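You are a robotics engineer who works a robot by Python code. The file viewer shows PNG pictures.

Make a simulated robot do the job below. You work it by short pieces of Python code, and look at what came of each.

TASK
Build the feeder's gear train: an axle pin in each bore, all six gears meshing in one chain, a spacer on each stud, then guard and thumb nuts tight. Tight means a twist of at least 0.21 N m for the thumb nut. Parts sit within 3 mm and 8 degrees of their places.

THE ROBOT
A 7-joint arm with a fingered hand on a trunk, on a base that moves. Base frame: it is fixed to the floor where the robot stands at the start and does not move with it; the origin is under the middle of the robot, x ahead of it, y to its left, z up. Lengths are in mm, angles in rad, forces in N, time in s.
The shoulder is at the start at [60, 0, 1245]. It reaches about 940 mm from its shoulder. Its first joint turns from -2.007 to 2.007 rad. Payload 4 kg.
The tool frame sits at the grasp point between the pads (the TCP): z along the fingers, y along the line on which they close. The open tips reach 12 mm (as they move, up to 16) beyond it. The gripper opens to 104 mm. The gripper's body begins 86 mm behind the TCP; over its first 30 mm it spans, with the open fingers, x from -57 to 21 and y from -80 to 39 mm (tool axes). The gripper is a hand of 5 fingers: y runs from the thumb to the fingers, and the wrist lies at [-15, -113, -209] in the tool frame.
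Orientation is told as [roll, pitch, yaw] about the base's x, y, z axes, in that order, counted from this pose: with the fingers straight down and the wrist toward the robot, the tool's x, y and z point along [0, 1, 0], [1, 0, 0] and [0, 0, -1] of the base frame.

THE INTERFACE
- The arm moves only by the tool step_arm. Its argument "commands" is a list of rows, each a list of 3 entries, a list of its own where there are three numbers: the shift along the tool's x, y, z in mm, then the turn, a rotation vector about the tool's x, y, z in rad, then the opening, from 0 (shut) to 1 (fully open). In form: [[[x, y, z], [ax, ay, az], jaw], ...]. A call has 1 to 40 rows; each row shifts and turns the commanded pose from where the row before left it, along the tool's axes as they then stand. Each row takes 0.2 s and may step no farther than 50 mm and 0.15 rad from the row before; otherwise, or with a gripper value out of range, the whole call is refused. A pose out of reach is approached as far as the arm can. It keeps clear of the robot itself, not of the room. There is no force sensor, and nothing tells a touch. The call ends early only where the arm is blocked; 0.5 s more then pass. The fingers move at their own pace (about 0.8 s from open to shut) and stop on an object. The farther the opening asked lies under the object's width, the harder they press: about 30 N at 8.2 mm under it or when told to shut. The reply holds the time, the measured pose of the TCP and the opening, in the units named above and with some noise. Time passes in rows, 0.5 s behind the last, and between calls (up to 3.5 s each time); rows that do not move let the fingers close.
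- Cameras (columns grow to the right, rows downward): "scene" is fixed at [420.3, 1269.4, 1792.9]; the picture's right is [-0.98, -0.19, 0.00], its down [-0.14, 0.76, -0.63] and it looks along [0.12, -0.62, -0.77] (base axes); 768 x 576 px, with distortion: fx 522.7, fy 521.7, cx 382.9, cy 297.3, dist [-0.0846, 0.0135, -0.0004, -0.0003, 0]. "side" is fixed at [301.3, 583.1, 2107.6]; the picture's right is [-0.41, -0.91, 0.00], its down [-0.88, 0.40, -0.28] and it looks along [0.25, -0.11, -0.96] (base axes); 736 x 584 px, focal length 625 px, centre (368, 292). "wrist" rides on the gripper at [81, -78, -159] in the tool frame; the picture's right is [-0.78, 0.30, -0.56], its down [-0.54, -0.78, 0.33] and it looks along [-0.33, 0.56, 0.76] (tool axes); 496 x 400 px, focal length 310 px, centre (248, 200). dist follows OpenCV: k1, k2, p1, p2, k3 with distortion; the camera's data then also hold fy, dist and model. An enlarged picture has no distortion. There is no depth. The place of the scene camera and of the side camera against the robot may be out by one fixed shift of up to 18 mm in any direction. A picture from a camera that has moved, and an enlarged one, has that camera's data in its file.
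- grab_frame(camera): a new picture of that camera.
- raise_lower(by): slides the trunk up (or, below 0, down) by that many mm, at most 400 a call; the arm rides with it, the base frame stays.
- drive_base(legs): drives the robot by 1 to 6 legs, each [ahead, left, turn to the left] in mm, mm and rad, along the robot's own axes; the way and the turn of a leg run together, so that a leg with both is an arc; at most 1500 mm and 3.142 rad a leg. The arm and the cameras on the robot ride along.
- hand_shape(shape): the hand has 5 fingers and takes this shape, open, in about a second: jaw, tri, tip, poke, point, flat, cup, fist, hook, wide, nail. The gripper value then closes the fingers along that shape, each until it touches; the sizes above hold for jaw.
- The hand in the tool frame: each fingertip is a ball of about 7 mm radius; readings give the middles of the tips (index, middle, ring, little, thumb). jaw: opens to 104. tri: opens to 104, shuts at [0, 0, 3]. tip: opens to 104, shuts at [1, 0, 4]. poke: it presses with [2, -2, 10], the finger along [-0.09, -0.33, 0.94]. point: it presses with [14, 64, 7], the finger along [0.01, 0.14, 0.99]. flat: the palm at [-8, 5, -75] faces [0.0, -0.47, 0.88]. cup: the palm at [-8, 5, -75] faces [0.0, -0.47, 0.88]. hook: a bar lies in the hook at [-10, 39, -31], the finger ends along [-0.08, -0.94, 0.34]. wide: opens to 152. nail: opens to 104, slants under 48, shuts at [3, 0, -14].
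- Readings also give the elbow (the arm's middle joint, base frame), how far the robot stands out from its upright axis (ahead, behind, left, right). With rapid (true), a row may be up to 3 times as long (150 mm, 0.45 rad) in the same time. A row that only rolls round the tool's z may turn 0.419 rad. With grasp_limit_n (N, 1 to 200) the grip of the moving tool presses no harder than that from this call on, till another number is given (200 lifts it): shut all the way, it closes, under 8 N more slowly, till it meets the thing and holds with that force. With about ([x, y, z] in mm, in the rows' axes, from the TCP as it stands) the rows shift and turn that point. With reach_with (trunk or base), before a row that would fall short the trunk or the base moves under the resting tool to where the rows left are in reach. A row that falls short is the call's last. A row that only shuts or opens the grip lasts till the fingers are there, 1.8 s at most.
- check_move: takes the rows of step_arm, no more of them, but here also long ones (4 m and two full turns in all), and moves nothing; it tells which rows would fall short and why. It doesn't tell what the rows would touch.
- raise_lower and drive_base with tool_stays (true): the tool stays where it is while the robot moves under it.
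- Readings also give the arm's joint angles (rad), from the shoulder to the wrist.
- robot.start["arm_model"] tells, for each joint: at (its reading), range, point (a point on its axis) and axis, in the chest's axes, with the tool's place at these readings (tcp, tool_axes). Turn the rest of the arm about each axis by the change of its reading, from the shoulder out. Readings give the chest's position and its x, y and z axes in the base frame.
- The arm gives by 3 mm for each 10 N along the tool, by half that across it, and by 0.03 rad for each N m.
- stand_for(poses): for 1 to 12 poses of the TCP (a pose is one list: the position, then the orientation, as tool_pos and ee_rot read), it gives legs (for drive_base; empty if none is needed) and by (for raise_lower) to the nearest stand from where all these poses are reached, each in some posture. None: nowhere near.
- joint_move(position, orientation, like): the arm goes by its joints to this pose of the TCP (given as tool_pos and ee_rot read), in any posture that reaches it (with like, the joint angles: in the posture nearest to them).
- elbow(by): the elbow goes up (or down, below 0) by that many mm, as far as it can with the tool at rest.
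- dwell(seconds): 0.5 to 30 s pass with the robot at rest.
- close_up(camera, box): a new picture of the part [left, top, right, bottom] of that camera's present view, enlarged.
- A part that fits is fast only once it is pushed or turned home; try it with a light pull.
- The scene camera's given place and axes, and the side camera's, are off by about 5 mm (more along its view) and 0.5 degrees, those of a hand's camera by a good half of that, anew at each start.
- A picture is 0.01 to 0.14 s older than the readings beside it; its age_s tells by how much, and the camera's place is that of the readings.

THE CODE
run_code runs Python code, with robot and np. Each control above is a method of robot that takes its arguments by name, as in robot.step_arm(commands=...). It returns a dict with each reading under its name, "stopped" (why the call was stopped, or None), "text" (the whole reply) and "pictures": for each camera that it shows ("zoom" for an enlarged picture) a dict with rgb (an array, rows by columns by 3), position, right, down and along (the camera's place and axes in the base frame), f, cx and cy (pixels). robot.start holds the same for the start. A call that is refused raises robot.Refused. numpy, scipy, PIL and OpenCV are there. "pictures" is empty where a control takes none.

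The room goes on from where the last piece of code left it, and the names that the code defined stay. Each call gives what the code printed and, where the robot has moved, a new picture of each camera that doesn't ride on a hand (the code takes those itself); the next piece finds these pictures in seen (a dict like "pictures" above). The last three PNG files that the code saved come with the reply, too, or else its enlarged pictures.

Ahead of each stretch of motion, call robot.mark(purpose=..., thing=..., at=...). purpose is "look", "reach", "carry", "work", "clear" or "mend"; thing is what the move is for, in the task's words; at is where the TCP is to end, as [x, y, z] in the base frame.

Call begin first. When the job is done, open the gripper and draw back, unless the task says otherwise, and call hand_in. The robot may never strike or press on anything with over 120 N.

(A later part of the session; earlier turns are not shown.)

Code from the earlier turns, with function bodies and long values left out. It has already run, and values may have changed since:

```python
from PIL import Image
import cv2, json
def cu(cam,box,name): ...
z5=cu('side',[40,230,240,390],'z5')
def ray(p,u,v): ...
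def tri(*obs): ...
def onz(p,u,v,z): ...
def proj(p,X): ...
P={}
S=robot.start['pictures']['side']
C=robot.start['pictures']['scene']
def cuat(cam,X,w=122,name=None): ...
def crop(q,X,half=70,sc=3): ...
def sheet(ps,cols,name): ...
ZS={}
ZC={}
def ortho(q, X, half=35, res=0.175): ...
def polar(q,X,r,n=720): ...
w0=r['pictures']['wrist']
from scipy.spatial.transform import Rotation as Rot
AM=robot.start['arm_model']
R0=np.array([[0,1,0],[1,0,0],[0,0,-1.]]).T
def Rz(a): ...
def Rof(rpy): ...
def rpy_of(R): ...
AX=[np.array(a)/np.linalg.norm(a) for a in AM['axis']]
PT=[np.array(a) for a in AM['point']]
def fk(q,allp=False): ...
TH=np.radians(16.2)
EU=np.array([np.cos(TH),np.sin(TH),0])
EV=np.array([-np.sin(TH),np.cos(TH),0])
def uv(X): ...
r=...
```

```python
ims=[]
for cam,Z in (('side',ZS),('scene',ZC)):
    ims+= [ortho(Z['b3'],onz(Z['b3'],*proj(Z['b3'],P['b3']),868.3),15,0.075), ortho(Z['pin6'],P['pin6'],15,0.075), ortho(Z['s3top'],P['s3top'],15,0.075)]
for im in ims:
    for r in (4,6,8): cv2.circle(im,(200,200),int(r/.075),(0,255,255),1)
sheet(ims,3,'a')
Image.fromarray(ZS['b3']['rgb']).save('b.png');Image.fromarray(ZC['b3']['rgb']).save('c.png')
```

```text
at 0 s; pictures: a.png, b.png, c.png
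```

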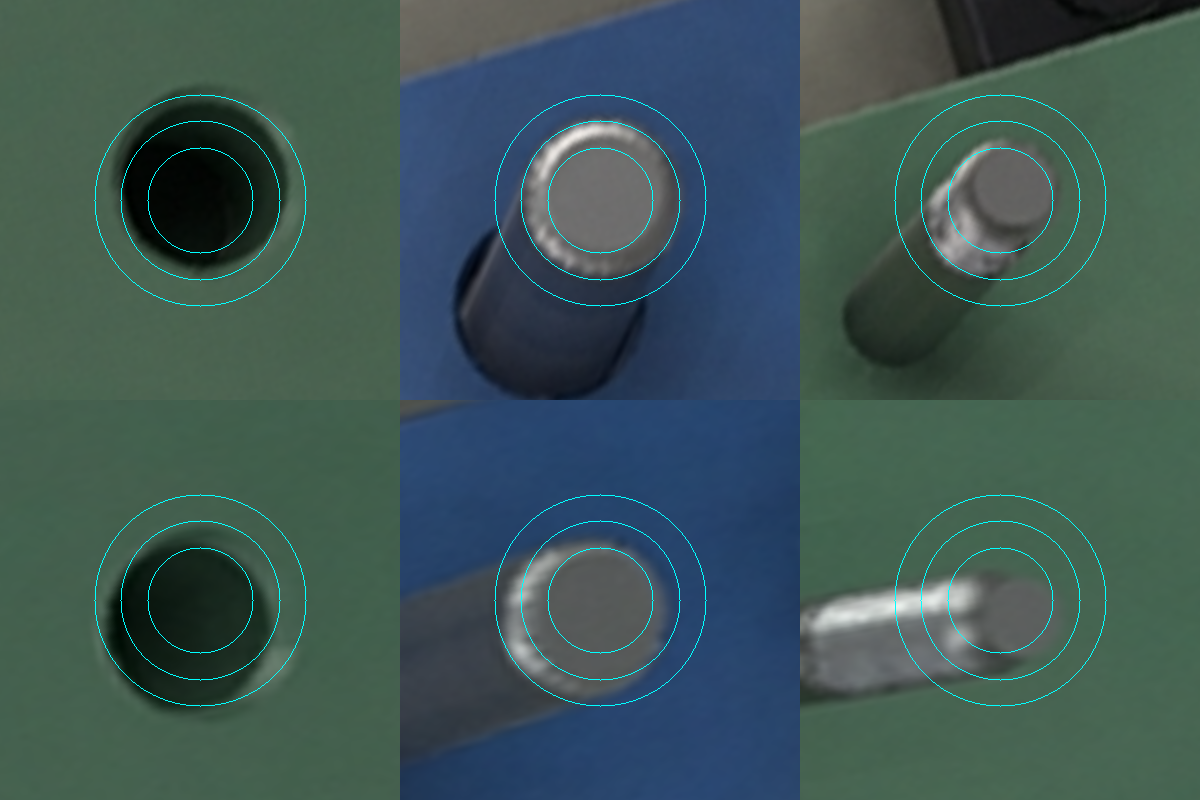

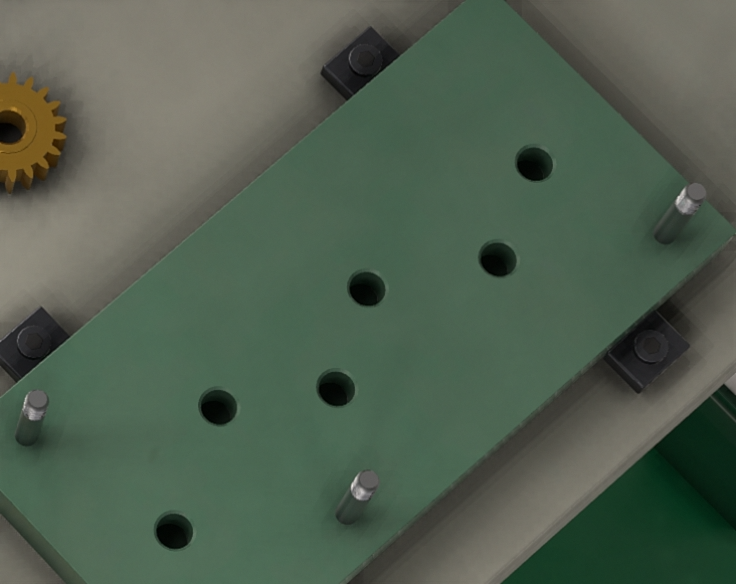

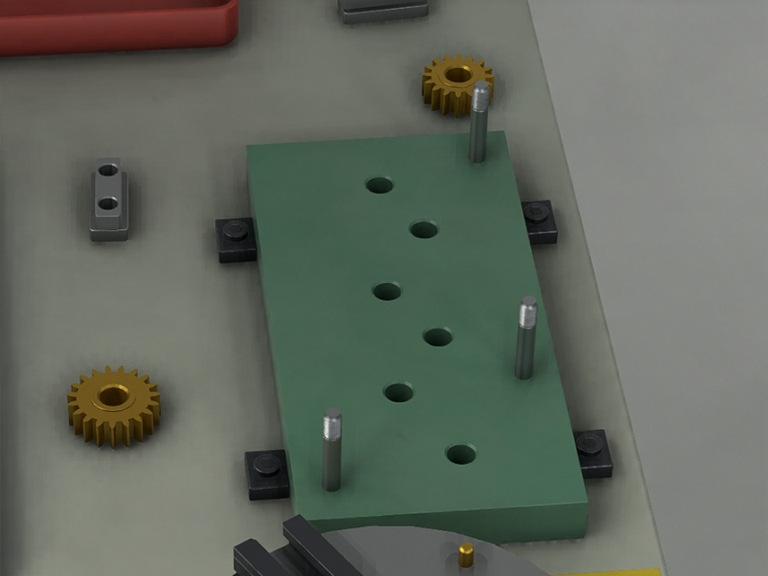

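```python
ST={'last':robot.start}
CMD={'p':np.array([216.0,340.0,1154.5]),'R':Rof([0,0,0]),'jaw':1.0}
def rows_between(p0,R0_,j0,p1,R1,j1,step=45,astep=0.13,n=None):
    rv=Rot.from_matrix(R0_.T@R1).as_rotvec()
    if n is None: n=max(1,int(np.ceil(max(np.linalg.norm(p1-p0)/step,np.linalg.norm(rv)/astep)-1e-9)))
    rows=[];R=R0_.copy()
    for i in range(n):
        rows.append([(R.T@((p1-p0)/n)).tolist(),(rv/n).tolist(),float(j0+(j1-j0)*(i+1)/n)])
        R=R@Rot.from_rotvec(rv/n).as_matrix()
    return rows
for tgt in ([391,-4,875],[340,0,875],[300,0,875],[340,0,925],[391,0,960]):
    rows=rows_between(CMD['p'],CMD['R'],1,np.array([420,100,1000.]),Rof([0,0,0]),1)+rows_between(np.array([420,100,1000.]),CMD['R'],1,np.array(tgt,float),Rof([0,0,0]),1)
    r=robot.check_move(commands=rows);print(tgt,r['text'])
print(onz(S,650,455,1140),onz(S,700,400,1140))
```

```text
[391, -4, 875] every row is in reach
fingertips at the last pose, as now bent (base frame): [[449.0, 1.0, 873.0], [450.0, -16.0, 872.0], [450.0, -33.0, 876.0], [448.0, -48.0, 895.0], [332.0, -5.0, 874.0]]
[340, 0, 875] would fall short: row 12 (row 12: joint 5 at its end (1 is at the shoulder); short by 29.0 mm and 0.0 rad; another posture of the arm reaches the last pose; with reach_with the robot looks for a place from which the rows are in reach)
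fingertips at the last pose, as now bent (base frame): [[398.0, 5.0, 873.0], [399.0, -12.0, 872.0], [399.0, -29.0, 876.0], [397.0, -44.0, 895.0], [281.0, -1.0, 874.0]]
[300, 0, 875] would fall short: row 12, 13 (row 12: joint 5 at its end (1 is at the shoulder); short by 16.0 mm and 0.0 rad; the last pose is in reach with the trunk moved by 100.0 mm; with reach_with the robot looks for a place from which the rows are in reach)
fingertips at the last pose, as now bent (base frame): [[358.0, 5.0, 873.0], [359.0, -12.0, 872.0], [359.0, -29.0, 876.0], [357.0, -44.0, 895.0], [241.0, -1.0, 874.0]]
[340, 0, 925] every row is in reach
fingertips at the last pose, as now bent (base frame): [[398.0, 5.0, 923.0], [399.0, -12.0, 922.0], [399.0, -29.0, 926.0], [397.0, -44.0, 945.0], [281.0, -1.0, 924.0]]
[391, 0, 960] every row is in reach
fingertips at the last pose, as now bent (base frame): [[449.0, 5.0, 958.0], [450.0, -12.0, 957.0], [450.0, -29.0, 961.0], [448.0, -44.0, 980.0], [332.0, -1.0, 959.0]]
[ 147.901  188.415 1140.   ] [ 186.389   75.448 1140.   ]
at 0 s; pictures: scene, side
```

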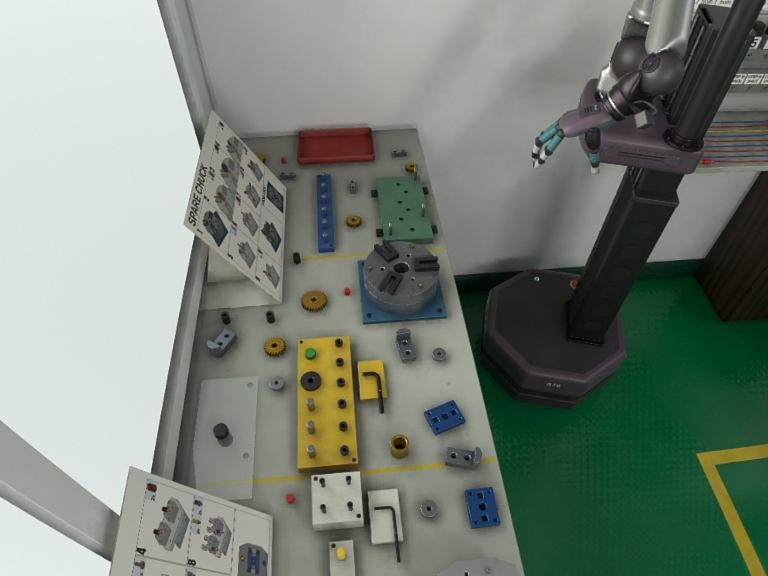

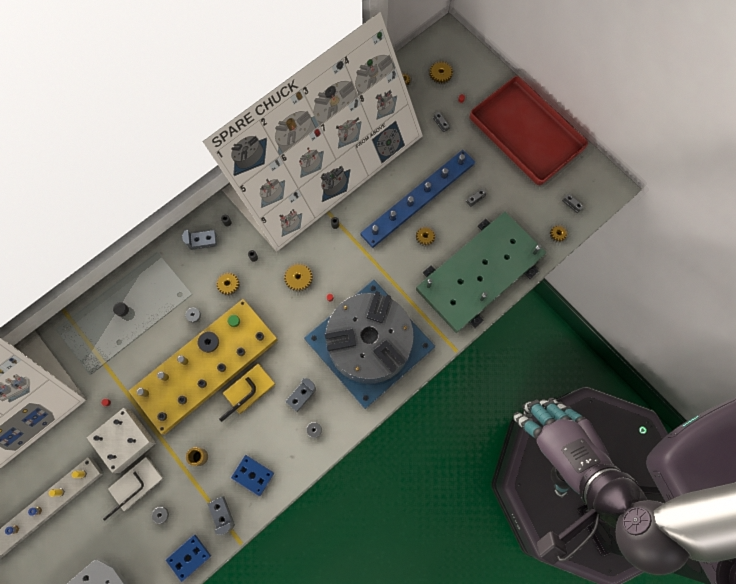

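```python
def path_rows(wps,p=None,R=None,j=None):
    p=CMD['p'].copy() if p is None else p;R=CMD['R'].copy() if R is None else R;j=CMD['jaw'] if j is None else j
    rows=[]
    for w in wps:
        p1=np.array(w[0],float);R1=R if len(w)<2 or w[1] is None else w[1];j1=j if len(w)<3 or w[2] is None else w[2]
        st=45 if len(w)<4 else w[3]
        rows+=rows_between(p,R,j,p1,R1,j1,step=st);p,R,j=p1,R1,j1
    return rows,p,R,j
def long_rows(wps):
    p=CMD['p'].copy();R=CMD['R'].copy();rows=[]
    for p1,R1 in wps:
        rows+=rows_between(p,R,.5,np.array(p1,float),R1,.5,n=1);p,R=np.array(p1,float),R1
    return rows
for (bu,bv) in ((200,200),(190,150),(170,100)):
    rel=lambda u,v,z:[u-bu,v-bv,z]
    I=Rof([0,0,0])
    wps=[(rel(813,-104,960),I),(rel(813,-104,880),I),(rel(813,-104,940),I),(rel(606,-60,940),I),(rel(606,-60,880),I),(rel(813,146,940),I),(rel(591,126,940),I),(rel(591,126,880),I),(rel(557,-151,940),I),(rel(557,-151,857),I),(rel(606,-60,940),I),(rel(929,453,960),Rof([0,0,.3])),(rel(929,453,857),Rof([0,0,.3])),(rel(589,-26,940),I),(rel(589,-26,875),I)]
    print(bu,bv,robot.check_move(commands=long_rows(wps))['text'][:400])
```

```text
200 200 every row is in reach
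fingertips at the last pose, as now bent (base frame): [[447.0, -221.0, 873.0], [448.0, -238.0, 872.0], [448.0, -255.0, 876.0], [446.0, -270.0, 895.0], [330.0, -227.0, 874.0]]
190 150 every row is in reach
fingertips at the last pose, as now bent (base frame): [[457.0, -171.0, 873.0], [458.0, -188.0, 872.0], [458.0, -205.0, 876.0], [456.0, -220.0, 895.0], [340.0, -177.0, 874.0]]
170 100 every row is in reach
fingertips at the last pose, as now bent (base frame): [[477.0, -121.0, 873.0], [478.0, -138.0, 872.0], [478.0, -155.0, 876.0], [476.0, -170.0, 895.0], [360.0, -127.0, 874.0]]
at 0 s; pictures: scene, side
```

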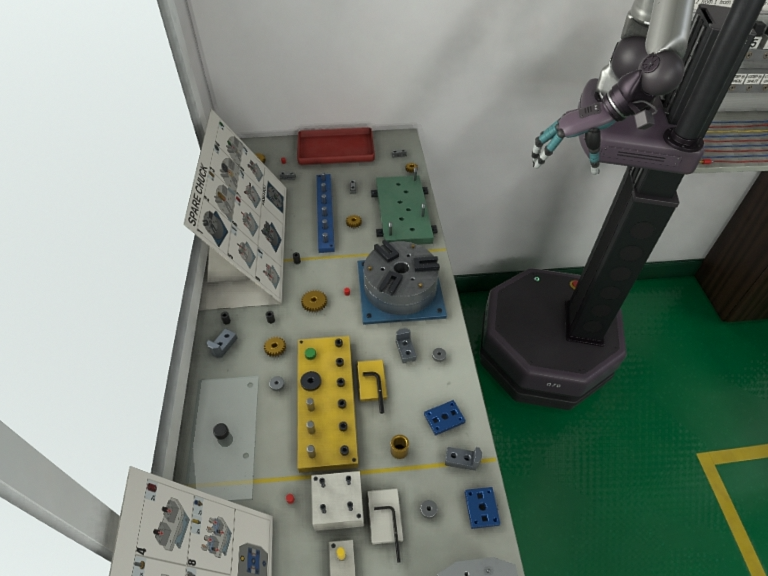

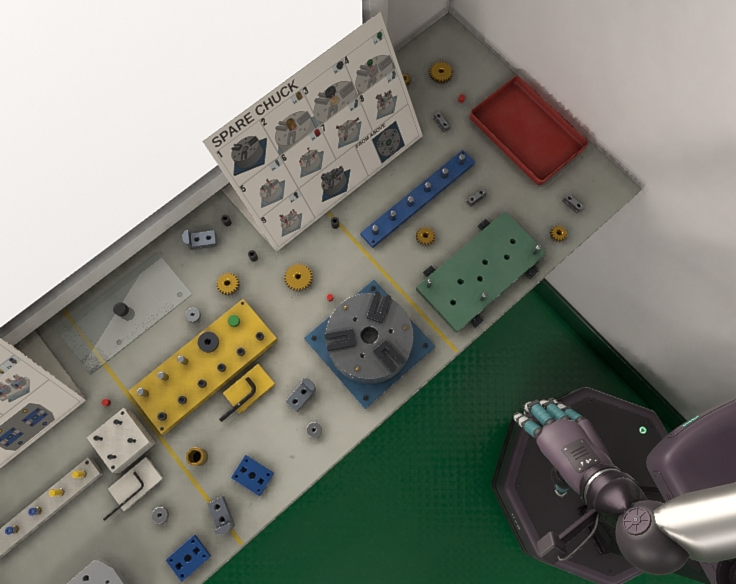

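```python
for i in range(2,6): P['pin%d'%i]=P['pin1']+(P['pin6']-P['pin1'])*(i-1)/5
for k in ['pin2','pin3','pin4','pin5','b2','b4','b5','gh1','gh2','chucktop','redtop']:
    ZS[k]=cuat('side',P[k]);ZC[k]=cuat('scene',P[k],128)
P['gh3']=onz(z5,102,361,857);ZS['gh3']=cuat('side',P['gh3']);ZC['gh3']=cuat('scene',P['gh3'],128)
LOG=[];WV=[]
def note(r,show=True):
    ST['last']=r;LOG.append({k:v for k,v in r.items() if k!='pictures'})
    if show: print('t',r['clock'],'pos',r['tool_pos'],'rot',r['ee_rot'],'w',r['gripper_width'],'stopped',r['stopped'],'q',r['joint angles'],'base',r['robot x, y, heading'])
    return r
def wgrab(tag=''):
    p=robot.grab_frame(camera='wrist')['pictures']['wrist'];p['tag']=tag;p['read']=LOG[-1];WV.append(p);return p
def W(u,v,z): return u*EU+v*EV+np.array([0,0,z])
def drive_to(u,v,h,**kw):
    x,y,h0=ST['last']['robot x, y, heading'];d=W(u,v,0)-[x,y,0];dh=h-h0
    a=Rz(-h0-dh/2)@d/(np.sinc(dh/2/np.pi))
    return note(robot.drive_base(legs=[[float(a[0]),float(a[1]),float(dh)]],**kw))
w0['tag']='start';w0['read']={k:v for k,v in robot.start.items() if k!='pictures'};WV.append(w0)
robot.mark(purpose='reach',thing='axle pin',at=[810,127,881])
r=drive_to(195,170,TH);print(r['text'])
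r=note(robot.hand_shape(shape='tri'));print(r['text'])
p=wgrab('stand1');Image.fromarray(cv2.resize(p['rgb'],None,fx=2,fy=2,interpolation=cv2.INTER_CUBIC)).save('a.png')
```

```text
t 2.2 pos [246.6, 596.2, 1154.1] rot [-0.002, 0.002, 0.287] w 103.4 stopped None q [-1.246, 0.171, 0.208, 2.101, -0.848, 0.984, 1.979] base [130.4, 210.1, 0.288]
clock: 2.2
tool_pos: [246.6, 596.2, 1154.1]
ee_rot: [-0.002, 0.002, 0.287]
gripper_width: 103.4
shape: jaw
fingertips: [[5.9, 58.4, 2.5], [-10.9, 59.1, 3.5], [-27.9, 59.3, -0.1], [-42.5, 56.9, -19.0], [-0.5, -58.8, 2.2]]
joint angles: [-1.246, 0.171, 0.208, 2.101, -0.848, 0.984, 1.979]
elbow: [192.9, 283.2, 1590.4]
trunk travel left (down, up): [-825.0, 165.0]
robot x, y, heading: [130.4, 210.1, 0.288]
stands out: [293.0, 276.0, 381.0, 276.0]
chest position: [134.5, 210.4, 1244.8]
chest axes: [[0.9592, 0.2829, -0.0004], [-0.2829, 0.9592, -0.0018], [-0.0002, 0.0018, 1.0]]
t 3.1 pos [246.6, 596.0, 1154.3] rot [-0.001, 0.002, 0.287] w 101.9 stopped None q [-1.246, 0.169, 0.208, 2.101, -0.848, 0.984, 1.979] base [130.6, 210.3, 0.288]
clock: 3.1
tool_pos: [246.6, 596.0, 1154.3]
ee_rot: [-0.001, 0.002, 0.287]
gripper_width: 101.9
shape: tri
fingertips: [[8.2, 58.0, 2.8], [-8.7, 58.8, 4.1], [-25.2, -7.4, -51.1], [-37.4, -7.6, -54.9], [-0.5, -58.8, 2.2]]
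joint angles: [-1.246, 0.169, 0.208, 2.101, -0.848, 0.984, 1.979]
elbow: [192.9, 283.2, 1590.4]
trunk travel left (down, up): [-825.0, 165.0]
robot x, y, heading: [130.6, 210.3, 0.288]
stands out: [292.0, 276.0, 381.0, 276.0]
chest position: [134.6, 210.3, 1244.8]
chest axes: [[0.9591, 0.2829, -0.0002], [-0.2829, 0.9591, -0.0015], [-0.0002, 0.0015, 1.0]]
at 3 s; pictures: scene, side, a.png
```

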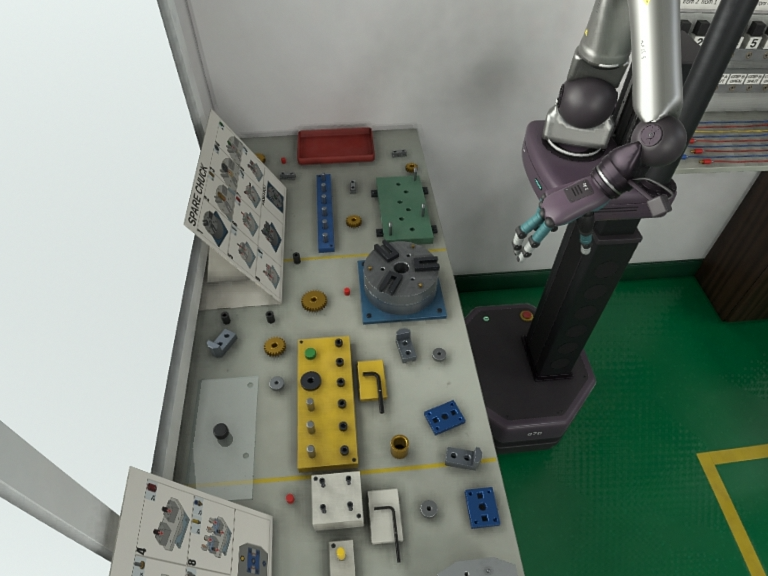

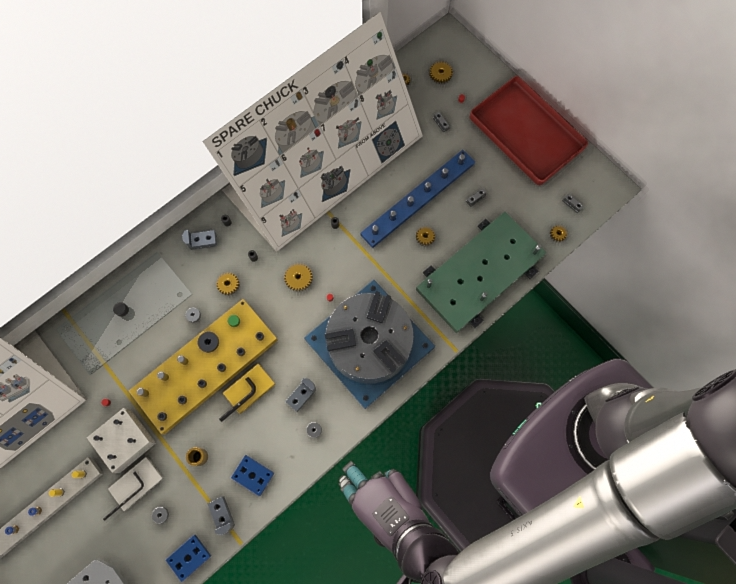

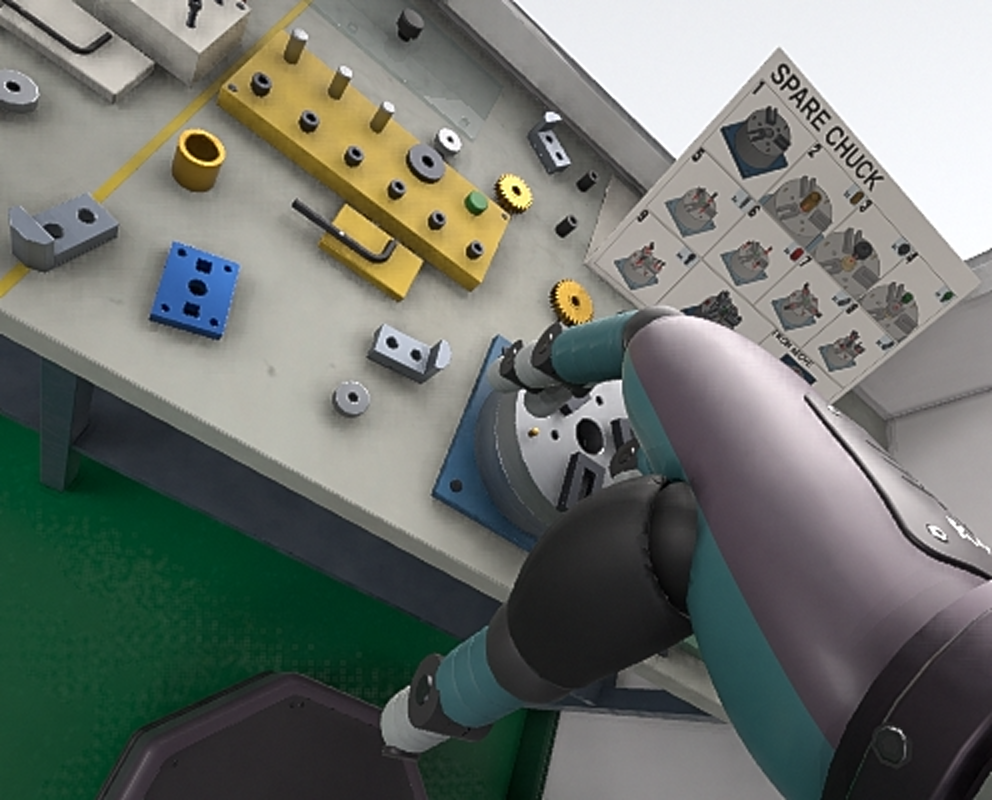

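```python
def meas():
    r=ST['last'];return np.array(r['tool_pos'],float),Rof(r['ee_rot'])
def Y(a): return Rof([0,0,TH+np.radians(a)])
def go(wps,show=True,check=False,**kw):
    p,R=meas();rows,p1,R1,j=path_rows(wps,p,R,CMD['jaw'])
    if check:
        t=robot.check_move(commands=rows)['text'].split('\n')[0]
        if not t.startswith('every row'): raise Exception(t)
    r=note(robot.step_arm(commands=rows,**kw),show);CMD.update(p=p1,R=R1,jaw=j)
    if show: print('   err',np.array(r['tool_pos'])-p1,'tips',r['fingertips'][0],r['fingertips'][1],r['fingertips'][4])
    return r
def up2(p,name): Image.fromarray(cv2.resize(p['rgb'],None,fx=2,fy=2,interpolation=cv2.INTER_CUBIC)).save(name+'.png')
p0,_=meas();pt=P['pin1']+[0,0,50]
mid=p0+(pt-p0)*0.62
r=go([(mid,Y(0),0.55)],check=True);up2(wgrab('mid'),'a')
r=go([(pt,Y(0),0.32)],check=True);up2(wgrab('over pin1'),'b');print(r['text'])
```

```text
t 7.1 pos [593.8, 301.2, 1022.6] rot [-0.001, 0.002, 0.287] w 56.8 stopped None q [0.593, 0.527, 0.452, 2.26, -2.878, 0.241, 2.595] base [130.5, 210.3, 0.288]
   err [-2.524 -4.107  2.619] tips [8.5, 36.0, 4.7] [-9.7, 34.0, 4.3] [0.3, -36.3, 3.5]
t 9.5 pos [814.2, 126.6, 933.5] rot [0.0, -0.002, 0.28] w 31.8 stopped None q [0.726, 1.091, 0.26, 1.367, -2.409, -0.223, 1.803] base [130.5, 210.3, 0.288]
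   err [ 3.529 -0.54  -4.157] tips [9.2, 23.2, 3.8] [-9.4, 24.0, 4.0] [-0.4, -24.6, 3.1]
clock: 9.5
tool_pos: [814.2, 126.6, 933.5]
ee_rot: [0.0, -0.002, 0.28]
gripper_width: 31.8
shape: tri
fingertips: [[9.2, 23.2, 3.8], [-9.4, 24.0, 4.0], [-25.8, -7.2, -54.6], [-36.4, -7.9, -62.8], [-0.4, -24.6, 3.1]]
joint angles: [0.726, 1.091, 0.26, 1.367, -2.409, -0.223, 1.803]
elbow: [474.8, 93.6, 1409.0]
joints allow a turn about the tool's z of: [0.873, -1.396]
trunk travel left (down, up): [-825.0, 165.0]
robot x, y, heading: [130.5, 210.3, 0.288]
stands out: [688.0, 276.0, 276.0, 334.0]
chest position: [136.9, 207.5, 1244.4]
chest axes: [[0.9591, 0.2829, -0.0017], [-0.2829, 0.9591, 0.0006], [0.0018, -0.0001, 1.0]]
at 10 s; pictures: scene, side, a.png, b.png
```

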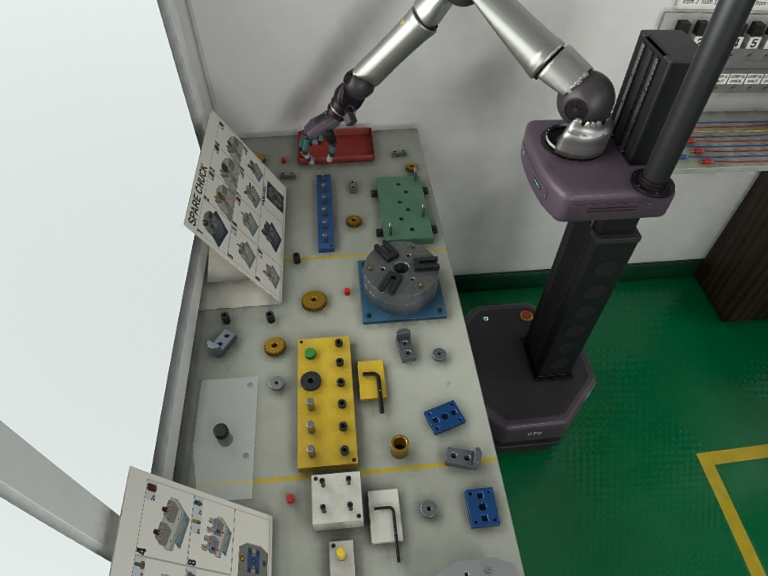

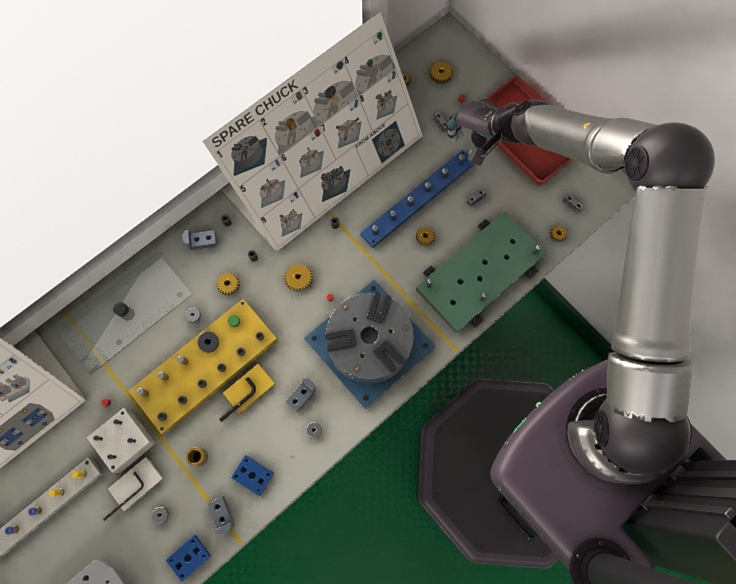

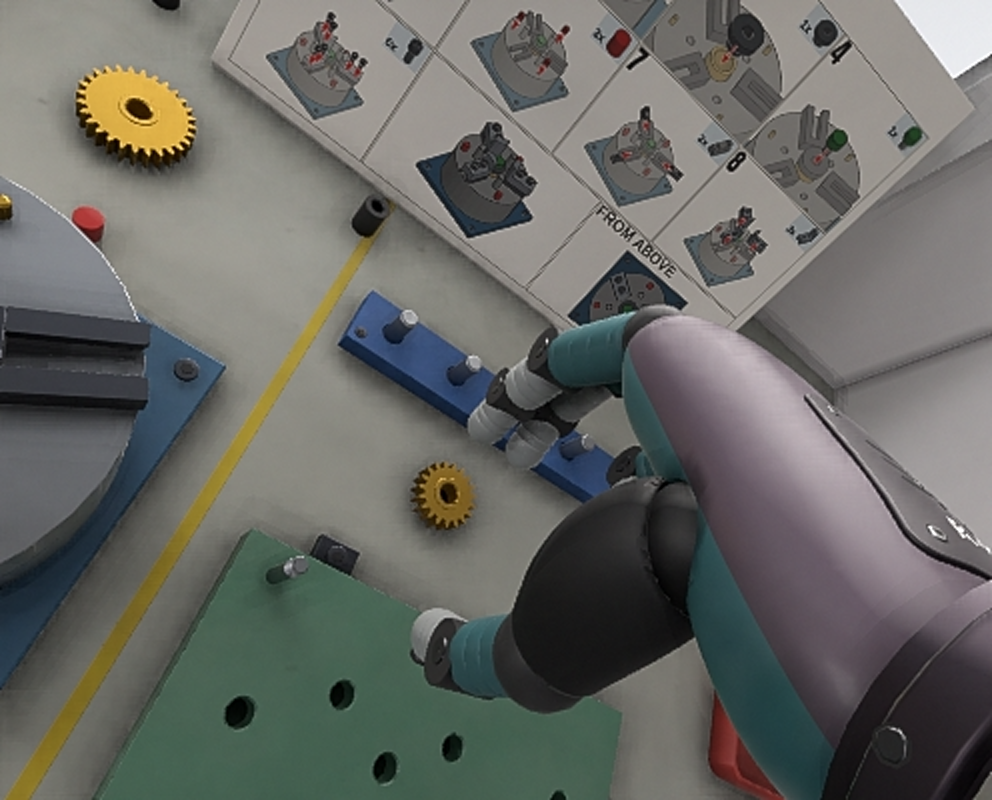

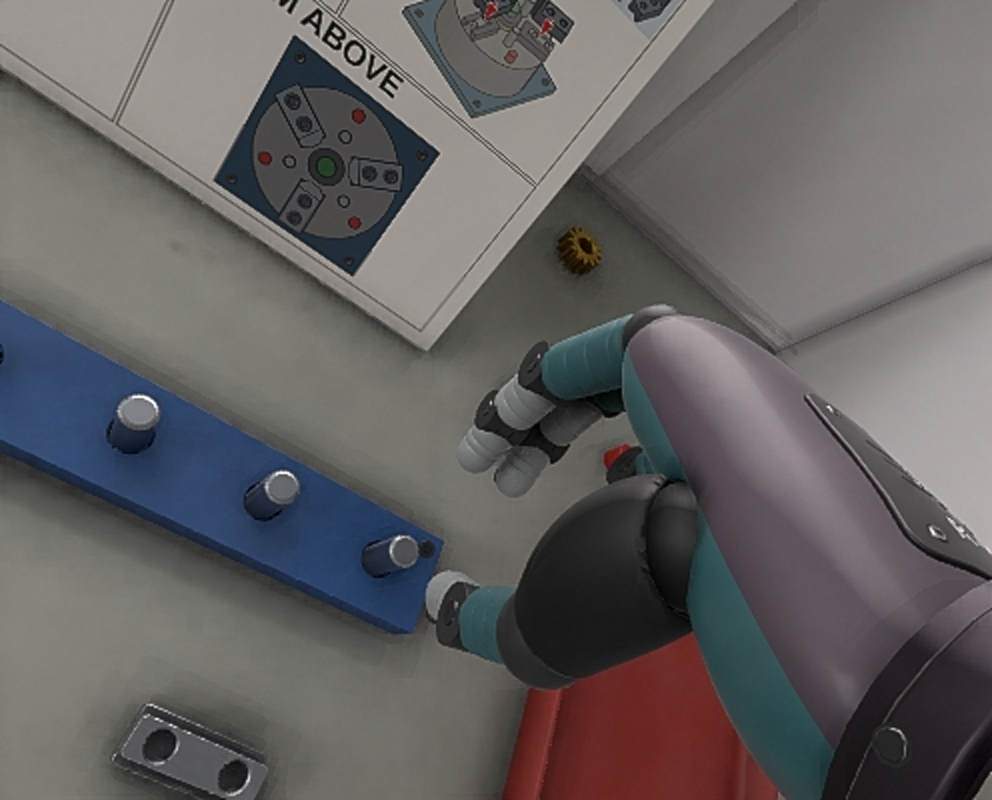

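```python
def wcu(X,w=83,name=None,base=None):
    p=base or WV[-1];u,v=proj(p,X);H,Wd=p['rgb'].shape[:2];h=w*H/Wd
    l=min(max(u-w/2,0),Wd-w);t=min(max(v-h/2,0),H-h)
    q=robot.close_up(camera='wrist',box=[l,t,l+w,t+h])['pictures']['zoom'];q['read']=LOG[-1]
    if name: Image.fromarray(q['rgb']).save(name+'.png')
    return q
def tips():
    p,R=meas();return [p+R@np.array(t) for t in ST['last']['fingertips']]
def draw_ball(im,q,X,r=7,col=(255,0,255)):
    c=proj(q,X);d=(X-q['position'])@q['along']
    cv2.circle(im,tuple(np.round((c-.5)*16).astype(int)),int(16*r*q['f']/d),col,1,cv2.LINE_AA,4)
T=tips();p,R=meas()
HS=[];
qs=cuat('side',p-[0,0,10]);qc=cuat('scene',p-[0,0,10],128);qw=wcu(p,165)
HS.append(dict(side=qs,scene=qc,wrist=qw,T=T))
ims=[]
for q in (qs,qc):
    q2=crop(q,p-[0,0,10],150,2);im=q2['rgb'].copy()
    for i in (0,1,4):draw_ball(im,q2,T[i])
    ims.append(im)
sheet(ims,2,'a')
im=qw['rgb'].copy()
for i in (0,1,4):draw_ball(im,qw,T[i])
WZ={k:wcu(P[k]) for k in ['pin1','pin2','pin3','gF']}
sheet([im,WZ['gF']],2,'b');sheet([WZ[k] for k in ['pin1','pin2','pin3']],3,'c')
print(qw['rgb'].shape,qw['f'])
```

```text
(400, 496, 3) 930.6
at 10 s; pictures: a.png, b.png, c.png
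```

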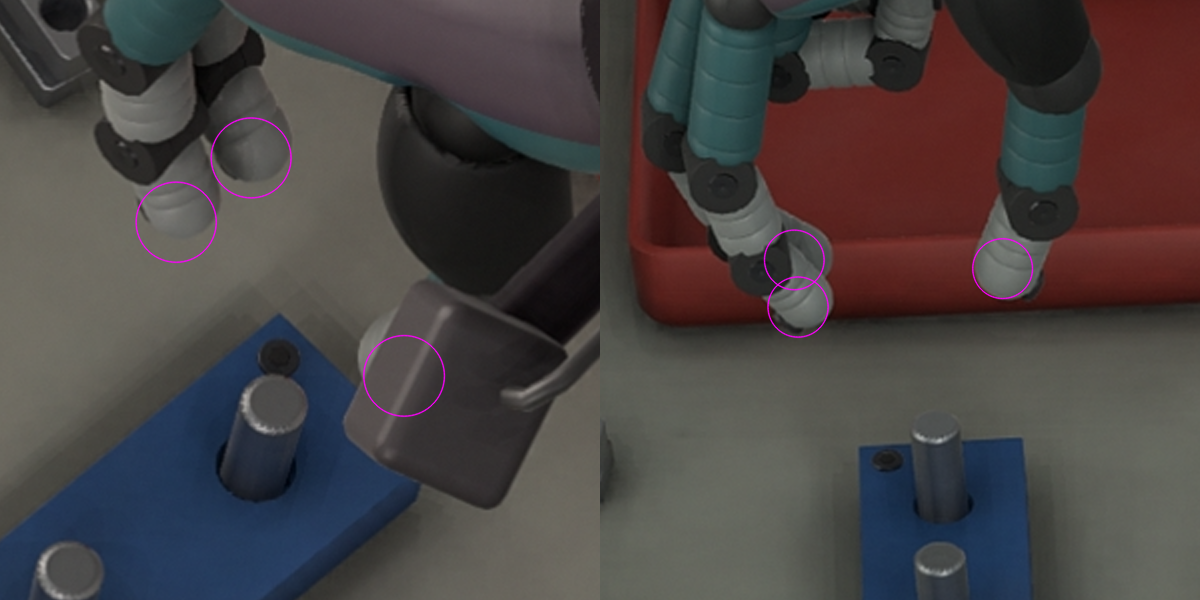

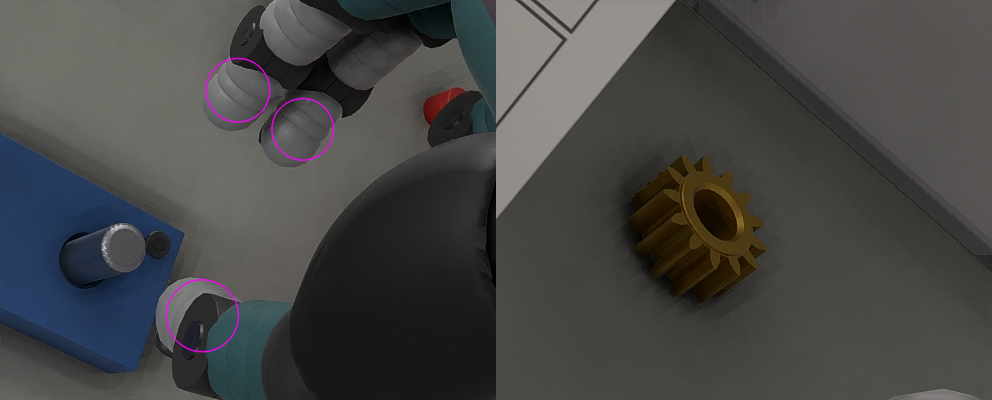

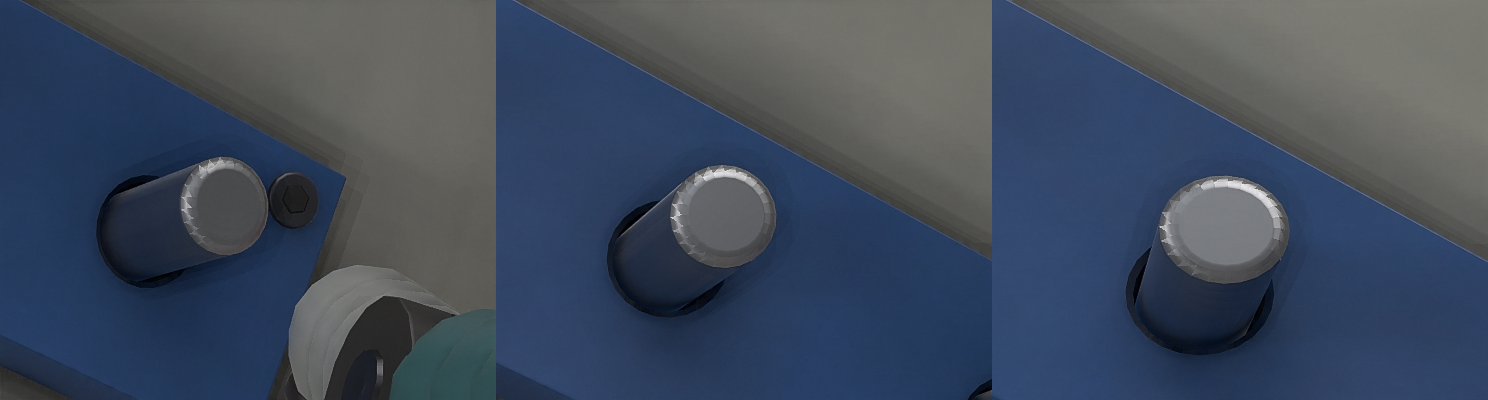

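```python
from scipy.spatial import ConvexHull
from scipy.ndimage import map_coordinates,gaussian_filter,gaussian_filter1d
def projN(q,X):
    d=np.asarray(X,float)-q['position'];z=d@q['along']
    return np.stack([q['cx']+q['f']*(d@q['right'])/z,q['cy']+q.get('fy',q['f'])*(d@q['down'])/z],-1)
def basis(a):
    a=np.array(a,float)/np.linalg.norm(a);e1=np.cross([0,1,0],a);e1/=np.linalg.norm(e1);return e1,np.cross(a,e1),a
def ring(q,X,r,h=0,axis=(0,0,1),n=72,pol=0,arc=None):
    # returns 3D points, outward 2D normals, polarity (+1: brighter outside)
    e1,e2,a=basis(axis);t=np.arange(n)*2*np.pi/n
    D=np.outer(np.cos(t),e1)+np.outer(np.sin(t),e2);Pp=X+a*h+r*D
    Tn=projN(q,Pp+0.01*np.cross(a,D))-projN(q,Pp);N=np.stack([Tn[:,1],-Tn[:,0]],1);N/=np.linalg.norm(N,axis=1)[:,None]
    s=np.sign(np.sum(N*(projN(q,Pp)-projN(q,X+a*h)),1));N*=s[:,None]
    m=np.ones(n,bool)
    if arc:
        c=q['position']-X;c=c-a*(c@a);c/=np.linalg.norm(c);dd=D@c
        m=dd>-0.05 if arc=='near' else dd<0.05
    return Pp[m],N[m],np.full(m.sum(),pol)
def sil(q,X,prof,axis=(0,0,1),hr=(-1e9,1e9),ds=0.6,pol=0):
    e1,e2,a=basis(axis);t=np.arange(120)*2*np.pi/120;D=np.outer(np.cos(t),e1)+np.outer(np.sin(t),e2)
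    Pp=np.vstack([X+a*h+r*D for r,h in prof]);U=projN(q,Pp);v=ConvexHull(U).vertices
    sc=q['f']/((X-q['position'])@q['along']);o=[];N=[];acc=0
    for i,j in zip(v,np.roll(v,-1)):
        e=U[j]-U[i];L=np.linalg.norm(e);nn=np.array([e[1],-e[0]])/L
        while acc<L:
            o.append(Pp[i]+(Pp[j]-Pp[i])*acc/L);N.append(nn);acc+=ds*sc
        acc-=L
    o=np.array(o);N=np.array(N);h=(o-X)@a;m=(h>=hr[0]-1e-6)&(h<=hr[1]+1e-6)
    return o[m],N[m],np.full(m.sum(),pol)
def cat(*L): return tuple(np.concatenate([l[i] for l in L]) for i in range(3))
def imgf(q):
    if '_f' not in q: q['_f']=gaussian_filter(np.sqrt(q['rgb'].astype('f4'))*16,(0.6,0.6,0))
    return q['_f']
def find_edges(q,U,N,pol,w):
    im=imgf(q);s=np.arange(-w-1,w+1.01,.25);Tn=np.stack([-N[:,1],N[:,0]],1);pr=0
    for o in (-1,0,1):
        XY=U[:,None]+s[None,:,None]*N[:,None]+o*Tn[:,None]-.5
        pr=pr+np.stack([map_coordinates(im[...,c],[XY[...,1],XY[...,0]],order=1,mode='nearest') for c in range(3)],-1)/3
    g=gaussian_filter1d(pr,2,axis=1,order=1)*4;mag=np.linalg.norm(g,axis=2);lum=g.sum(2)
    mag=np.where((pol[:,None]!=0)&(lum*pol[:,None]<0),0,mag)
    pk=np.zeros_like(mag,bool);pk[:,1:-1]=(mag[:,1:-1]>=mag[:,:-2])&(mag[:,1:-1]>mag[:,2:])
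    sc=np.minimum(mag,25)*pk*np.exp(-.5*(s/(w*.8))**2)*(np.abs(s)<=w)
    k=sc.argmax(1);i=np.arange(len(U));k=np.clip(k,1,len(s)-2)
    a,b,c=mag[i,k-1],mag[i,k],mag[i,k+1];off=np.clip(.5*(a-c)/np.minimum(a-2*b+c,-1e-6),-1,1)
    H,Wd=im.shape[:2];ins=(U[:,0]>2)&(U[:,1]>2)&(U[:,0]<Wd-2)&(U[:,1]<H-2)
    return s[k]+off*.25,np.clip(sc[i,k]/6,0,1)*ins
def fit2d(q,X,model,win=4.0,show=None):
    # image shift of a rigid model; win in mm. returns pixel of X, rms, inlier share
    Pp,N,pol=model(q,X);U=projN(q,Pp);sc=q['f']/((X-q['position'])@q['along'])
    # coarse search
    w=win*sc;im=imgf(q);gx=np.gradient(im,axis=1);gy=np.gradient(im,axis=0)
    g=np.arange(-w,w+.01,max(.5,w/20));SH=np.stack(np.meshgrid(g,g),-1).reshape(-1,2)
    XY=np.round(U[None]+SH[:,None]-.5).astype(int);xx=np.clip(XY[...,0],0,im.shape[1]-1);yy=np.clip(XY[...,1],0,im.shape[0]-1)
    gn=gx[yy,xx]*N[None,:,0,None]+gy[yy,xx]*N[None,:,1,None];mg=np.linalg.norm(gn,axis=2)
    mg=np.where((pol[None]!=0)&(gn.sum(2)*pol[None]<0),0,mg)
    sh=SH[np.minimum(mg,12).mean(1).argmax()].astype(float)
    for ww in (max(2,.8*sc),max(1.5,.5*sc),max(1.2,.35*sc)):
        d,wt=find_edges(q,U+sh,N,pol,ww);x=np.zeros(2)
        for it in range(6):
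            e=d-N@x;ww2=wt/(1+(e/max(.5,.12*sc))**2)
            x=np.linalg.solve((N*ww2[:,None]).T@N+1e-3*np.eye(2),(N*ww2[:,None]).T@d)
        sh=sh+x
    e=d-N@x;inl=(np.abs(e)<max(.8,.25*sc))&(wt>.3)
    c=projN(q,X)+sh
    if show is not None: show.append(viz(q,c,U+sh,inl,half=max(np.abs(U+sh-c).max()*1.3,8)))
    return c,(np.sqrt(np.mean(e[inl]**2))/sc if inl.any() else 9),inl.mean(),np.average(e,weights=ww2+1e-9)/sc
def viz(q,c,U,inl=None,half=40,size=200):
    s=size/(2*half);M=np.array([[s,0,s*(.5-(c[0]-half))-.5],[0,s,s*(.5-(c[1]-half))-.5]])
    im=cv2.warpAffine(q['rgb'],M,(size,size),flags=cv2.INTER_CUBIC)
    im=(255*(im/255.)**.75).astype('u1')
    for i,u in enumerate(U):
        x,y=np.floor((u-c+half)*s).astype(int)
        if 0<=x<size and 0<=y<size: im[y,x]=(0,255,0) if inl is None or inl[i] else (255,0,0)
    return im
m_bore=lambda q,X:ring(q,X,6.25,-0.8,pol=1)
PINP=[(4.6,0),(6,-1.4),(6,-40)]
m_pin=lambda q,X:cat(sil(q,X,PINP,hr=(-22,0)),ring(q,X,4.6,0,n=36))
OBS=[];sh=[]
for cam,Z in (('side',ZS),('scene',ZC)):
    for i in range(1,7):
        k='b%d'%i;c,*e=fit2d(Z[k],P[k],m_bore,show=sh);OBS.append((cam,Z[k],k,c,.08));print(cam,k,np.array(e))
    for i in range(1,7):
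        k='pin%d'%i;c,*e=fit2d(Z[k],P[k],m_pin,show=sh);OBS.append((cam,Z[k],k,c,.15));print(cam,k,np.array(e))
for k in ['pin1','pin2','pin3']:
    c,*e=fit2d(WZ[k],P[k],m_pin,win=8,show=sh);OBS.append(('wrist',WZ[k],k,c,.1));print(k,np.array(e))
sheet(sh,6,'a')
```

```text
side b1 [ 0.09   1.    -0.064]
side b2 [ 0.086  1.    -0.071]
side b3 [ 0.092  1.    -0.084]
side b4 [ 0.098  1.    -0.091]
side b5 [ 0.097  1.    -0.09 ]
side b6 [ 0.096  1.    -0.088]
side pin1 [0.111 0.808 0.016]
side pin2 [ 0.121  0.796 -0.011]
side pin3 [ 0.125  0.729 -0.035]
side pin4 [ 0.147  0.755 -0.044]
side pin5 [ 0.135  0.581 -0.04 ]
side pin6 [ 0.129  0.593 -0.024]
scene b1 [ 0.139  1.    -0.103]
scene b2 [ 0.139  1.    -0.091]
scene b3 [ 0.122  1.    -0.073]
scene b4 [ 0.12   1.    -0.091]
scene b5 [ 0.126  1.    -0.072]
scene b6 [ 0.103  1.    -0.066]
scene pin1 [0.133 0.644 0.023]
scene pin2 [0.118 0.829 0.016]
scene pin3 [0.113 0.791 0.028]
scene pin4 [0.113 0.774 0.005]
scene pin5 [0.119 0.77  0.024]
scene pin6 [0.107 0.743 0.022]
pin1 [ 0.11   0.844 -0.053]
pin2 [ 0.119  0.714 -0.052]
pin3 [ 0.107  0.8   -0.006]
at 10 s; pictures: a.png
```

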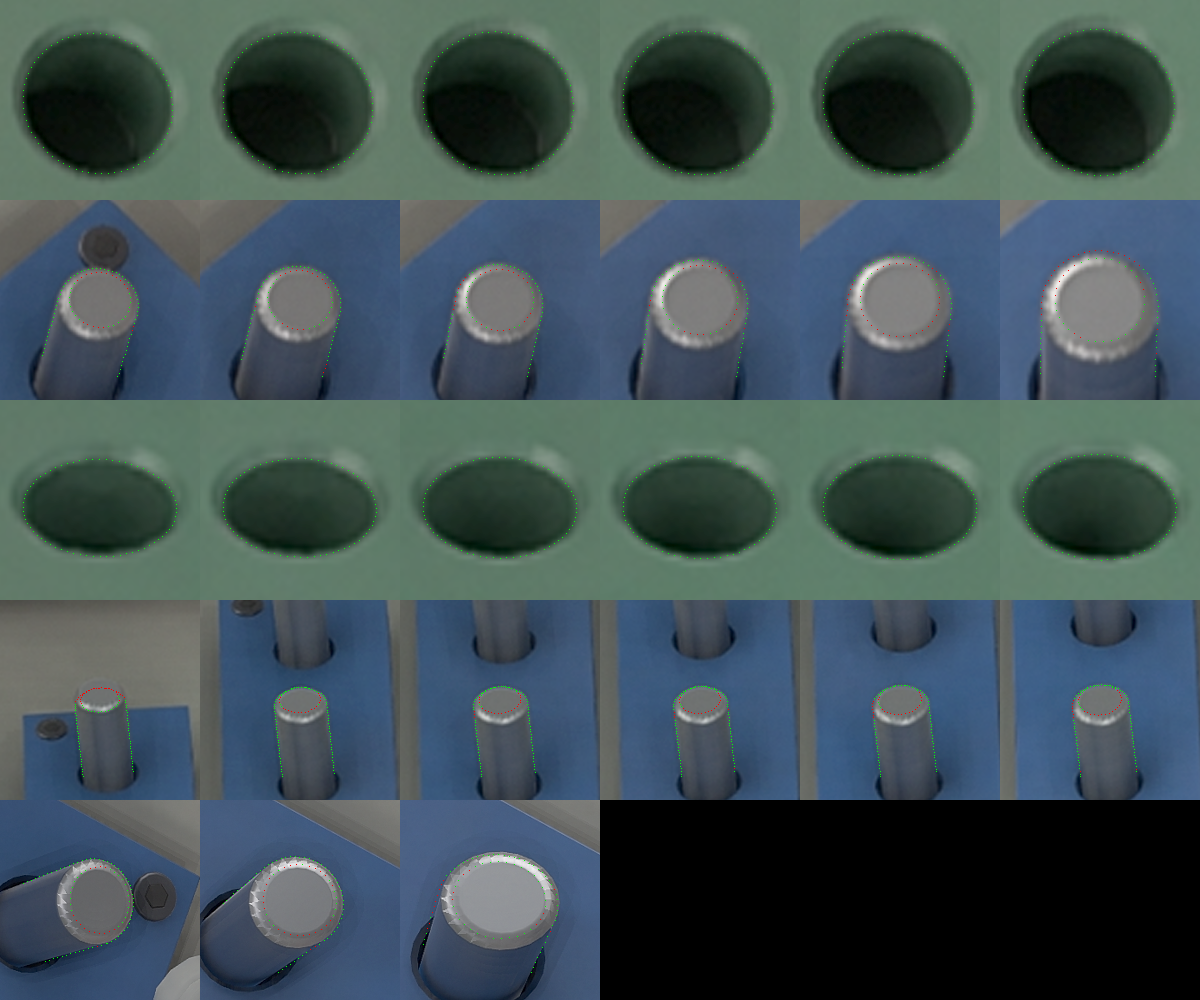

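```python
OBS=[o for o in OBS if not(o[0]=='scene' and o[2]=='pin1')]
X=onz(WZ['gF'],719-496,211,864);print(X)
a=ortho(WZ['gF'],X,20,1/15);b=ortho(ZS['gC'],onz(ZS['gC'],*proj(ZS['gC'],P['gC']),864)+[15,0,0],20,1/15)
sheet([a,b],2,'a')
h=HS[0];ims=[]
for cam,idx in (('side',(0,1)),('scene',(0,4)),('wrist',(0,1))):
    for i in idx:
        q=h[cam];sc=q['f']/((h['T'][i]-q['position'])@q['along']);ims.append(viz(q,projN(q,h['T'][i]),[],half=15*sc,size=400))
sheet(ims,3,'b')
```

```text
[1045.957  152.016  864.   ]
at 10 s; pictures: a.png, b.png
```

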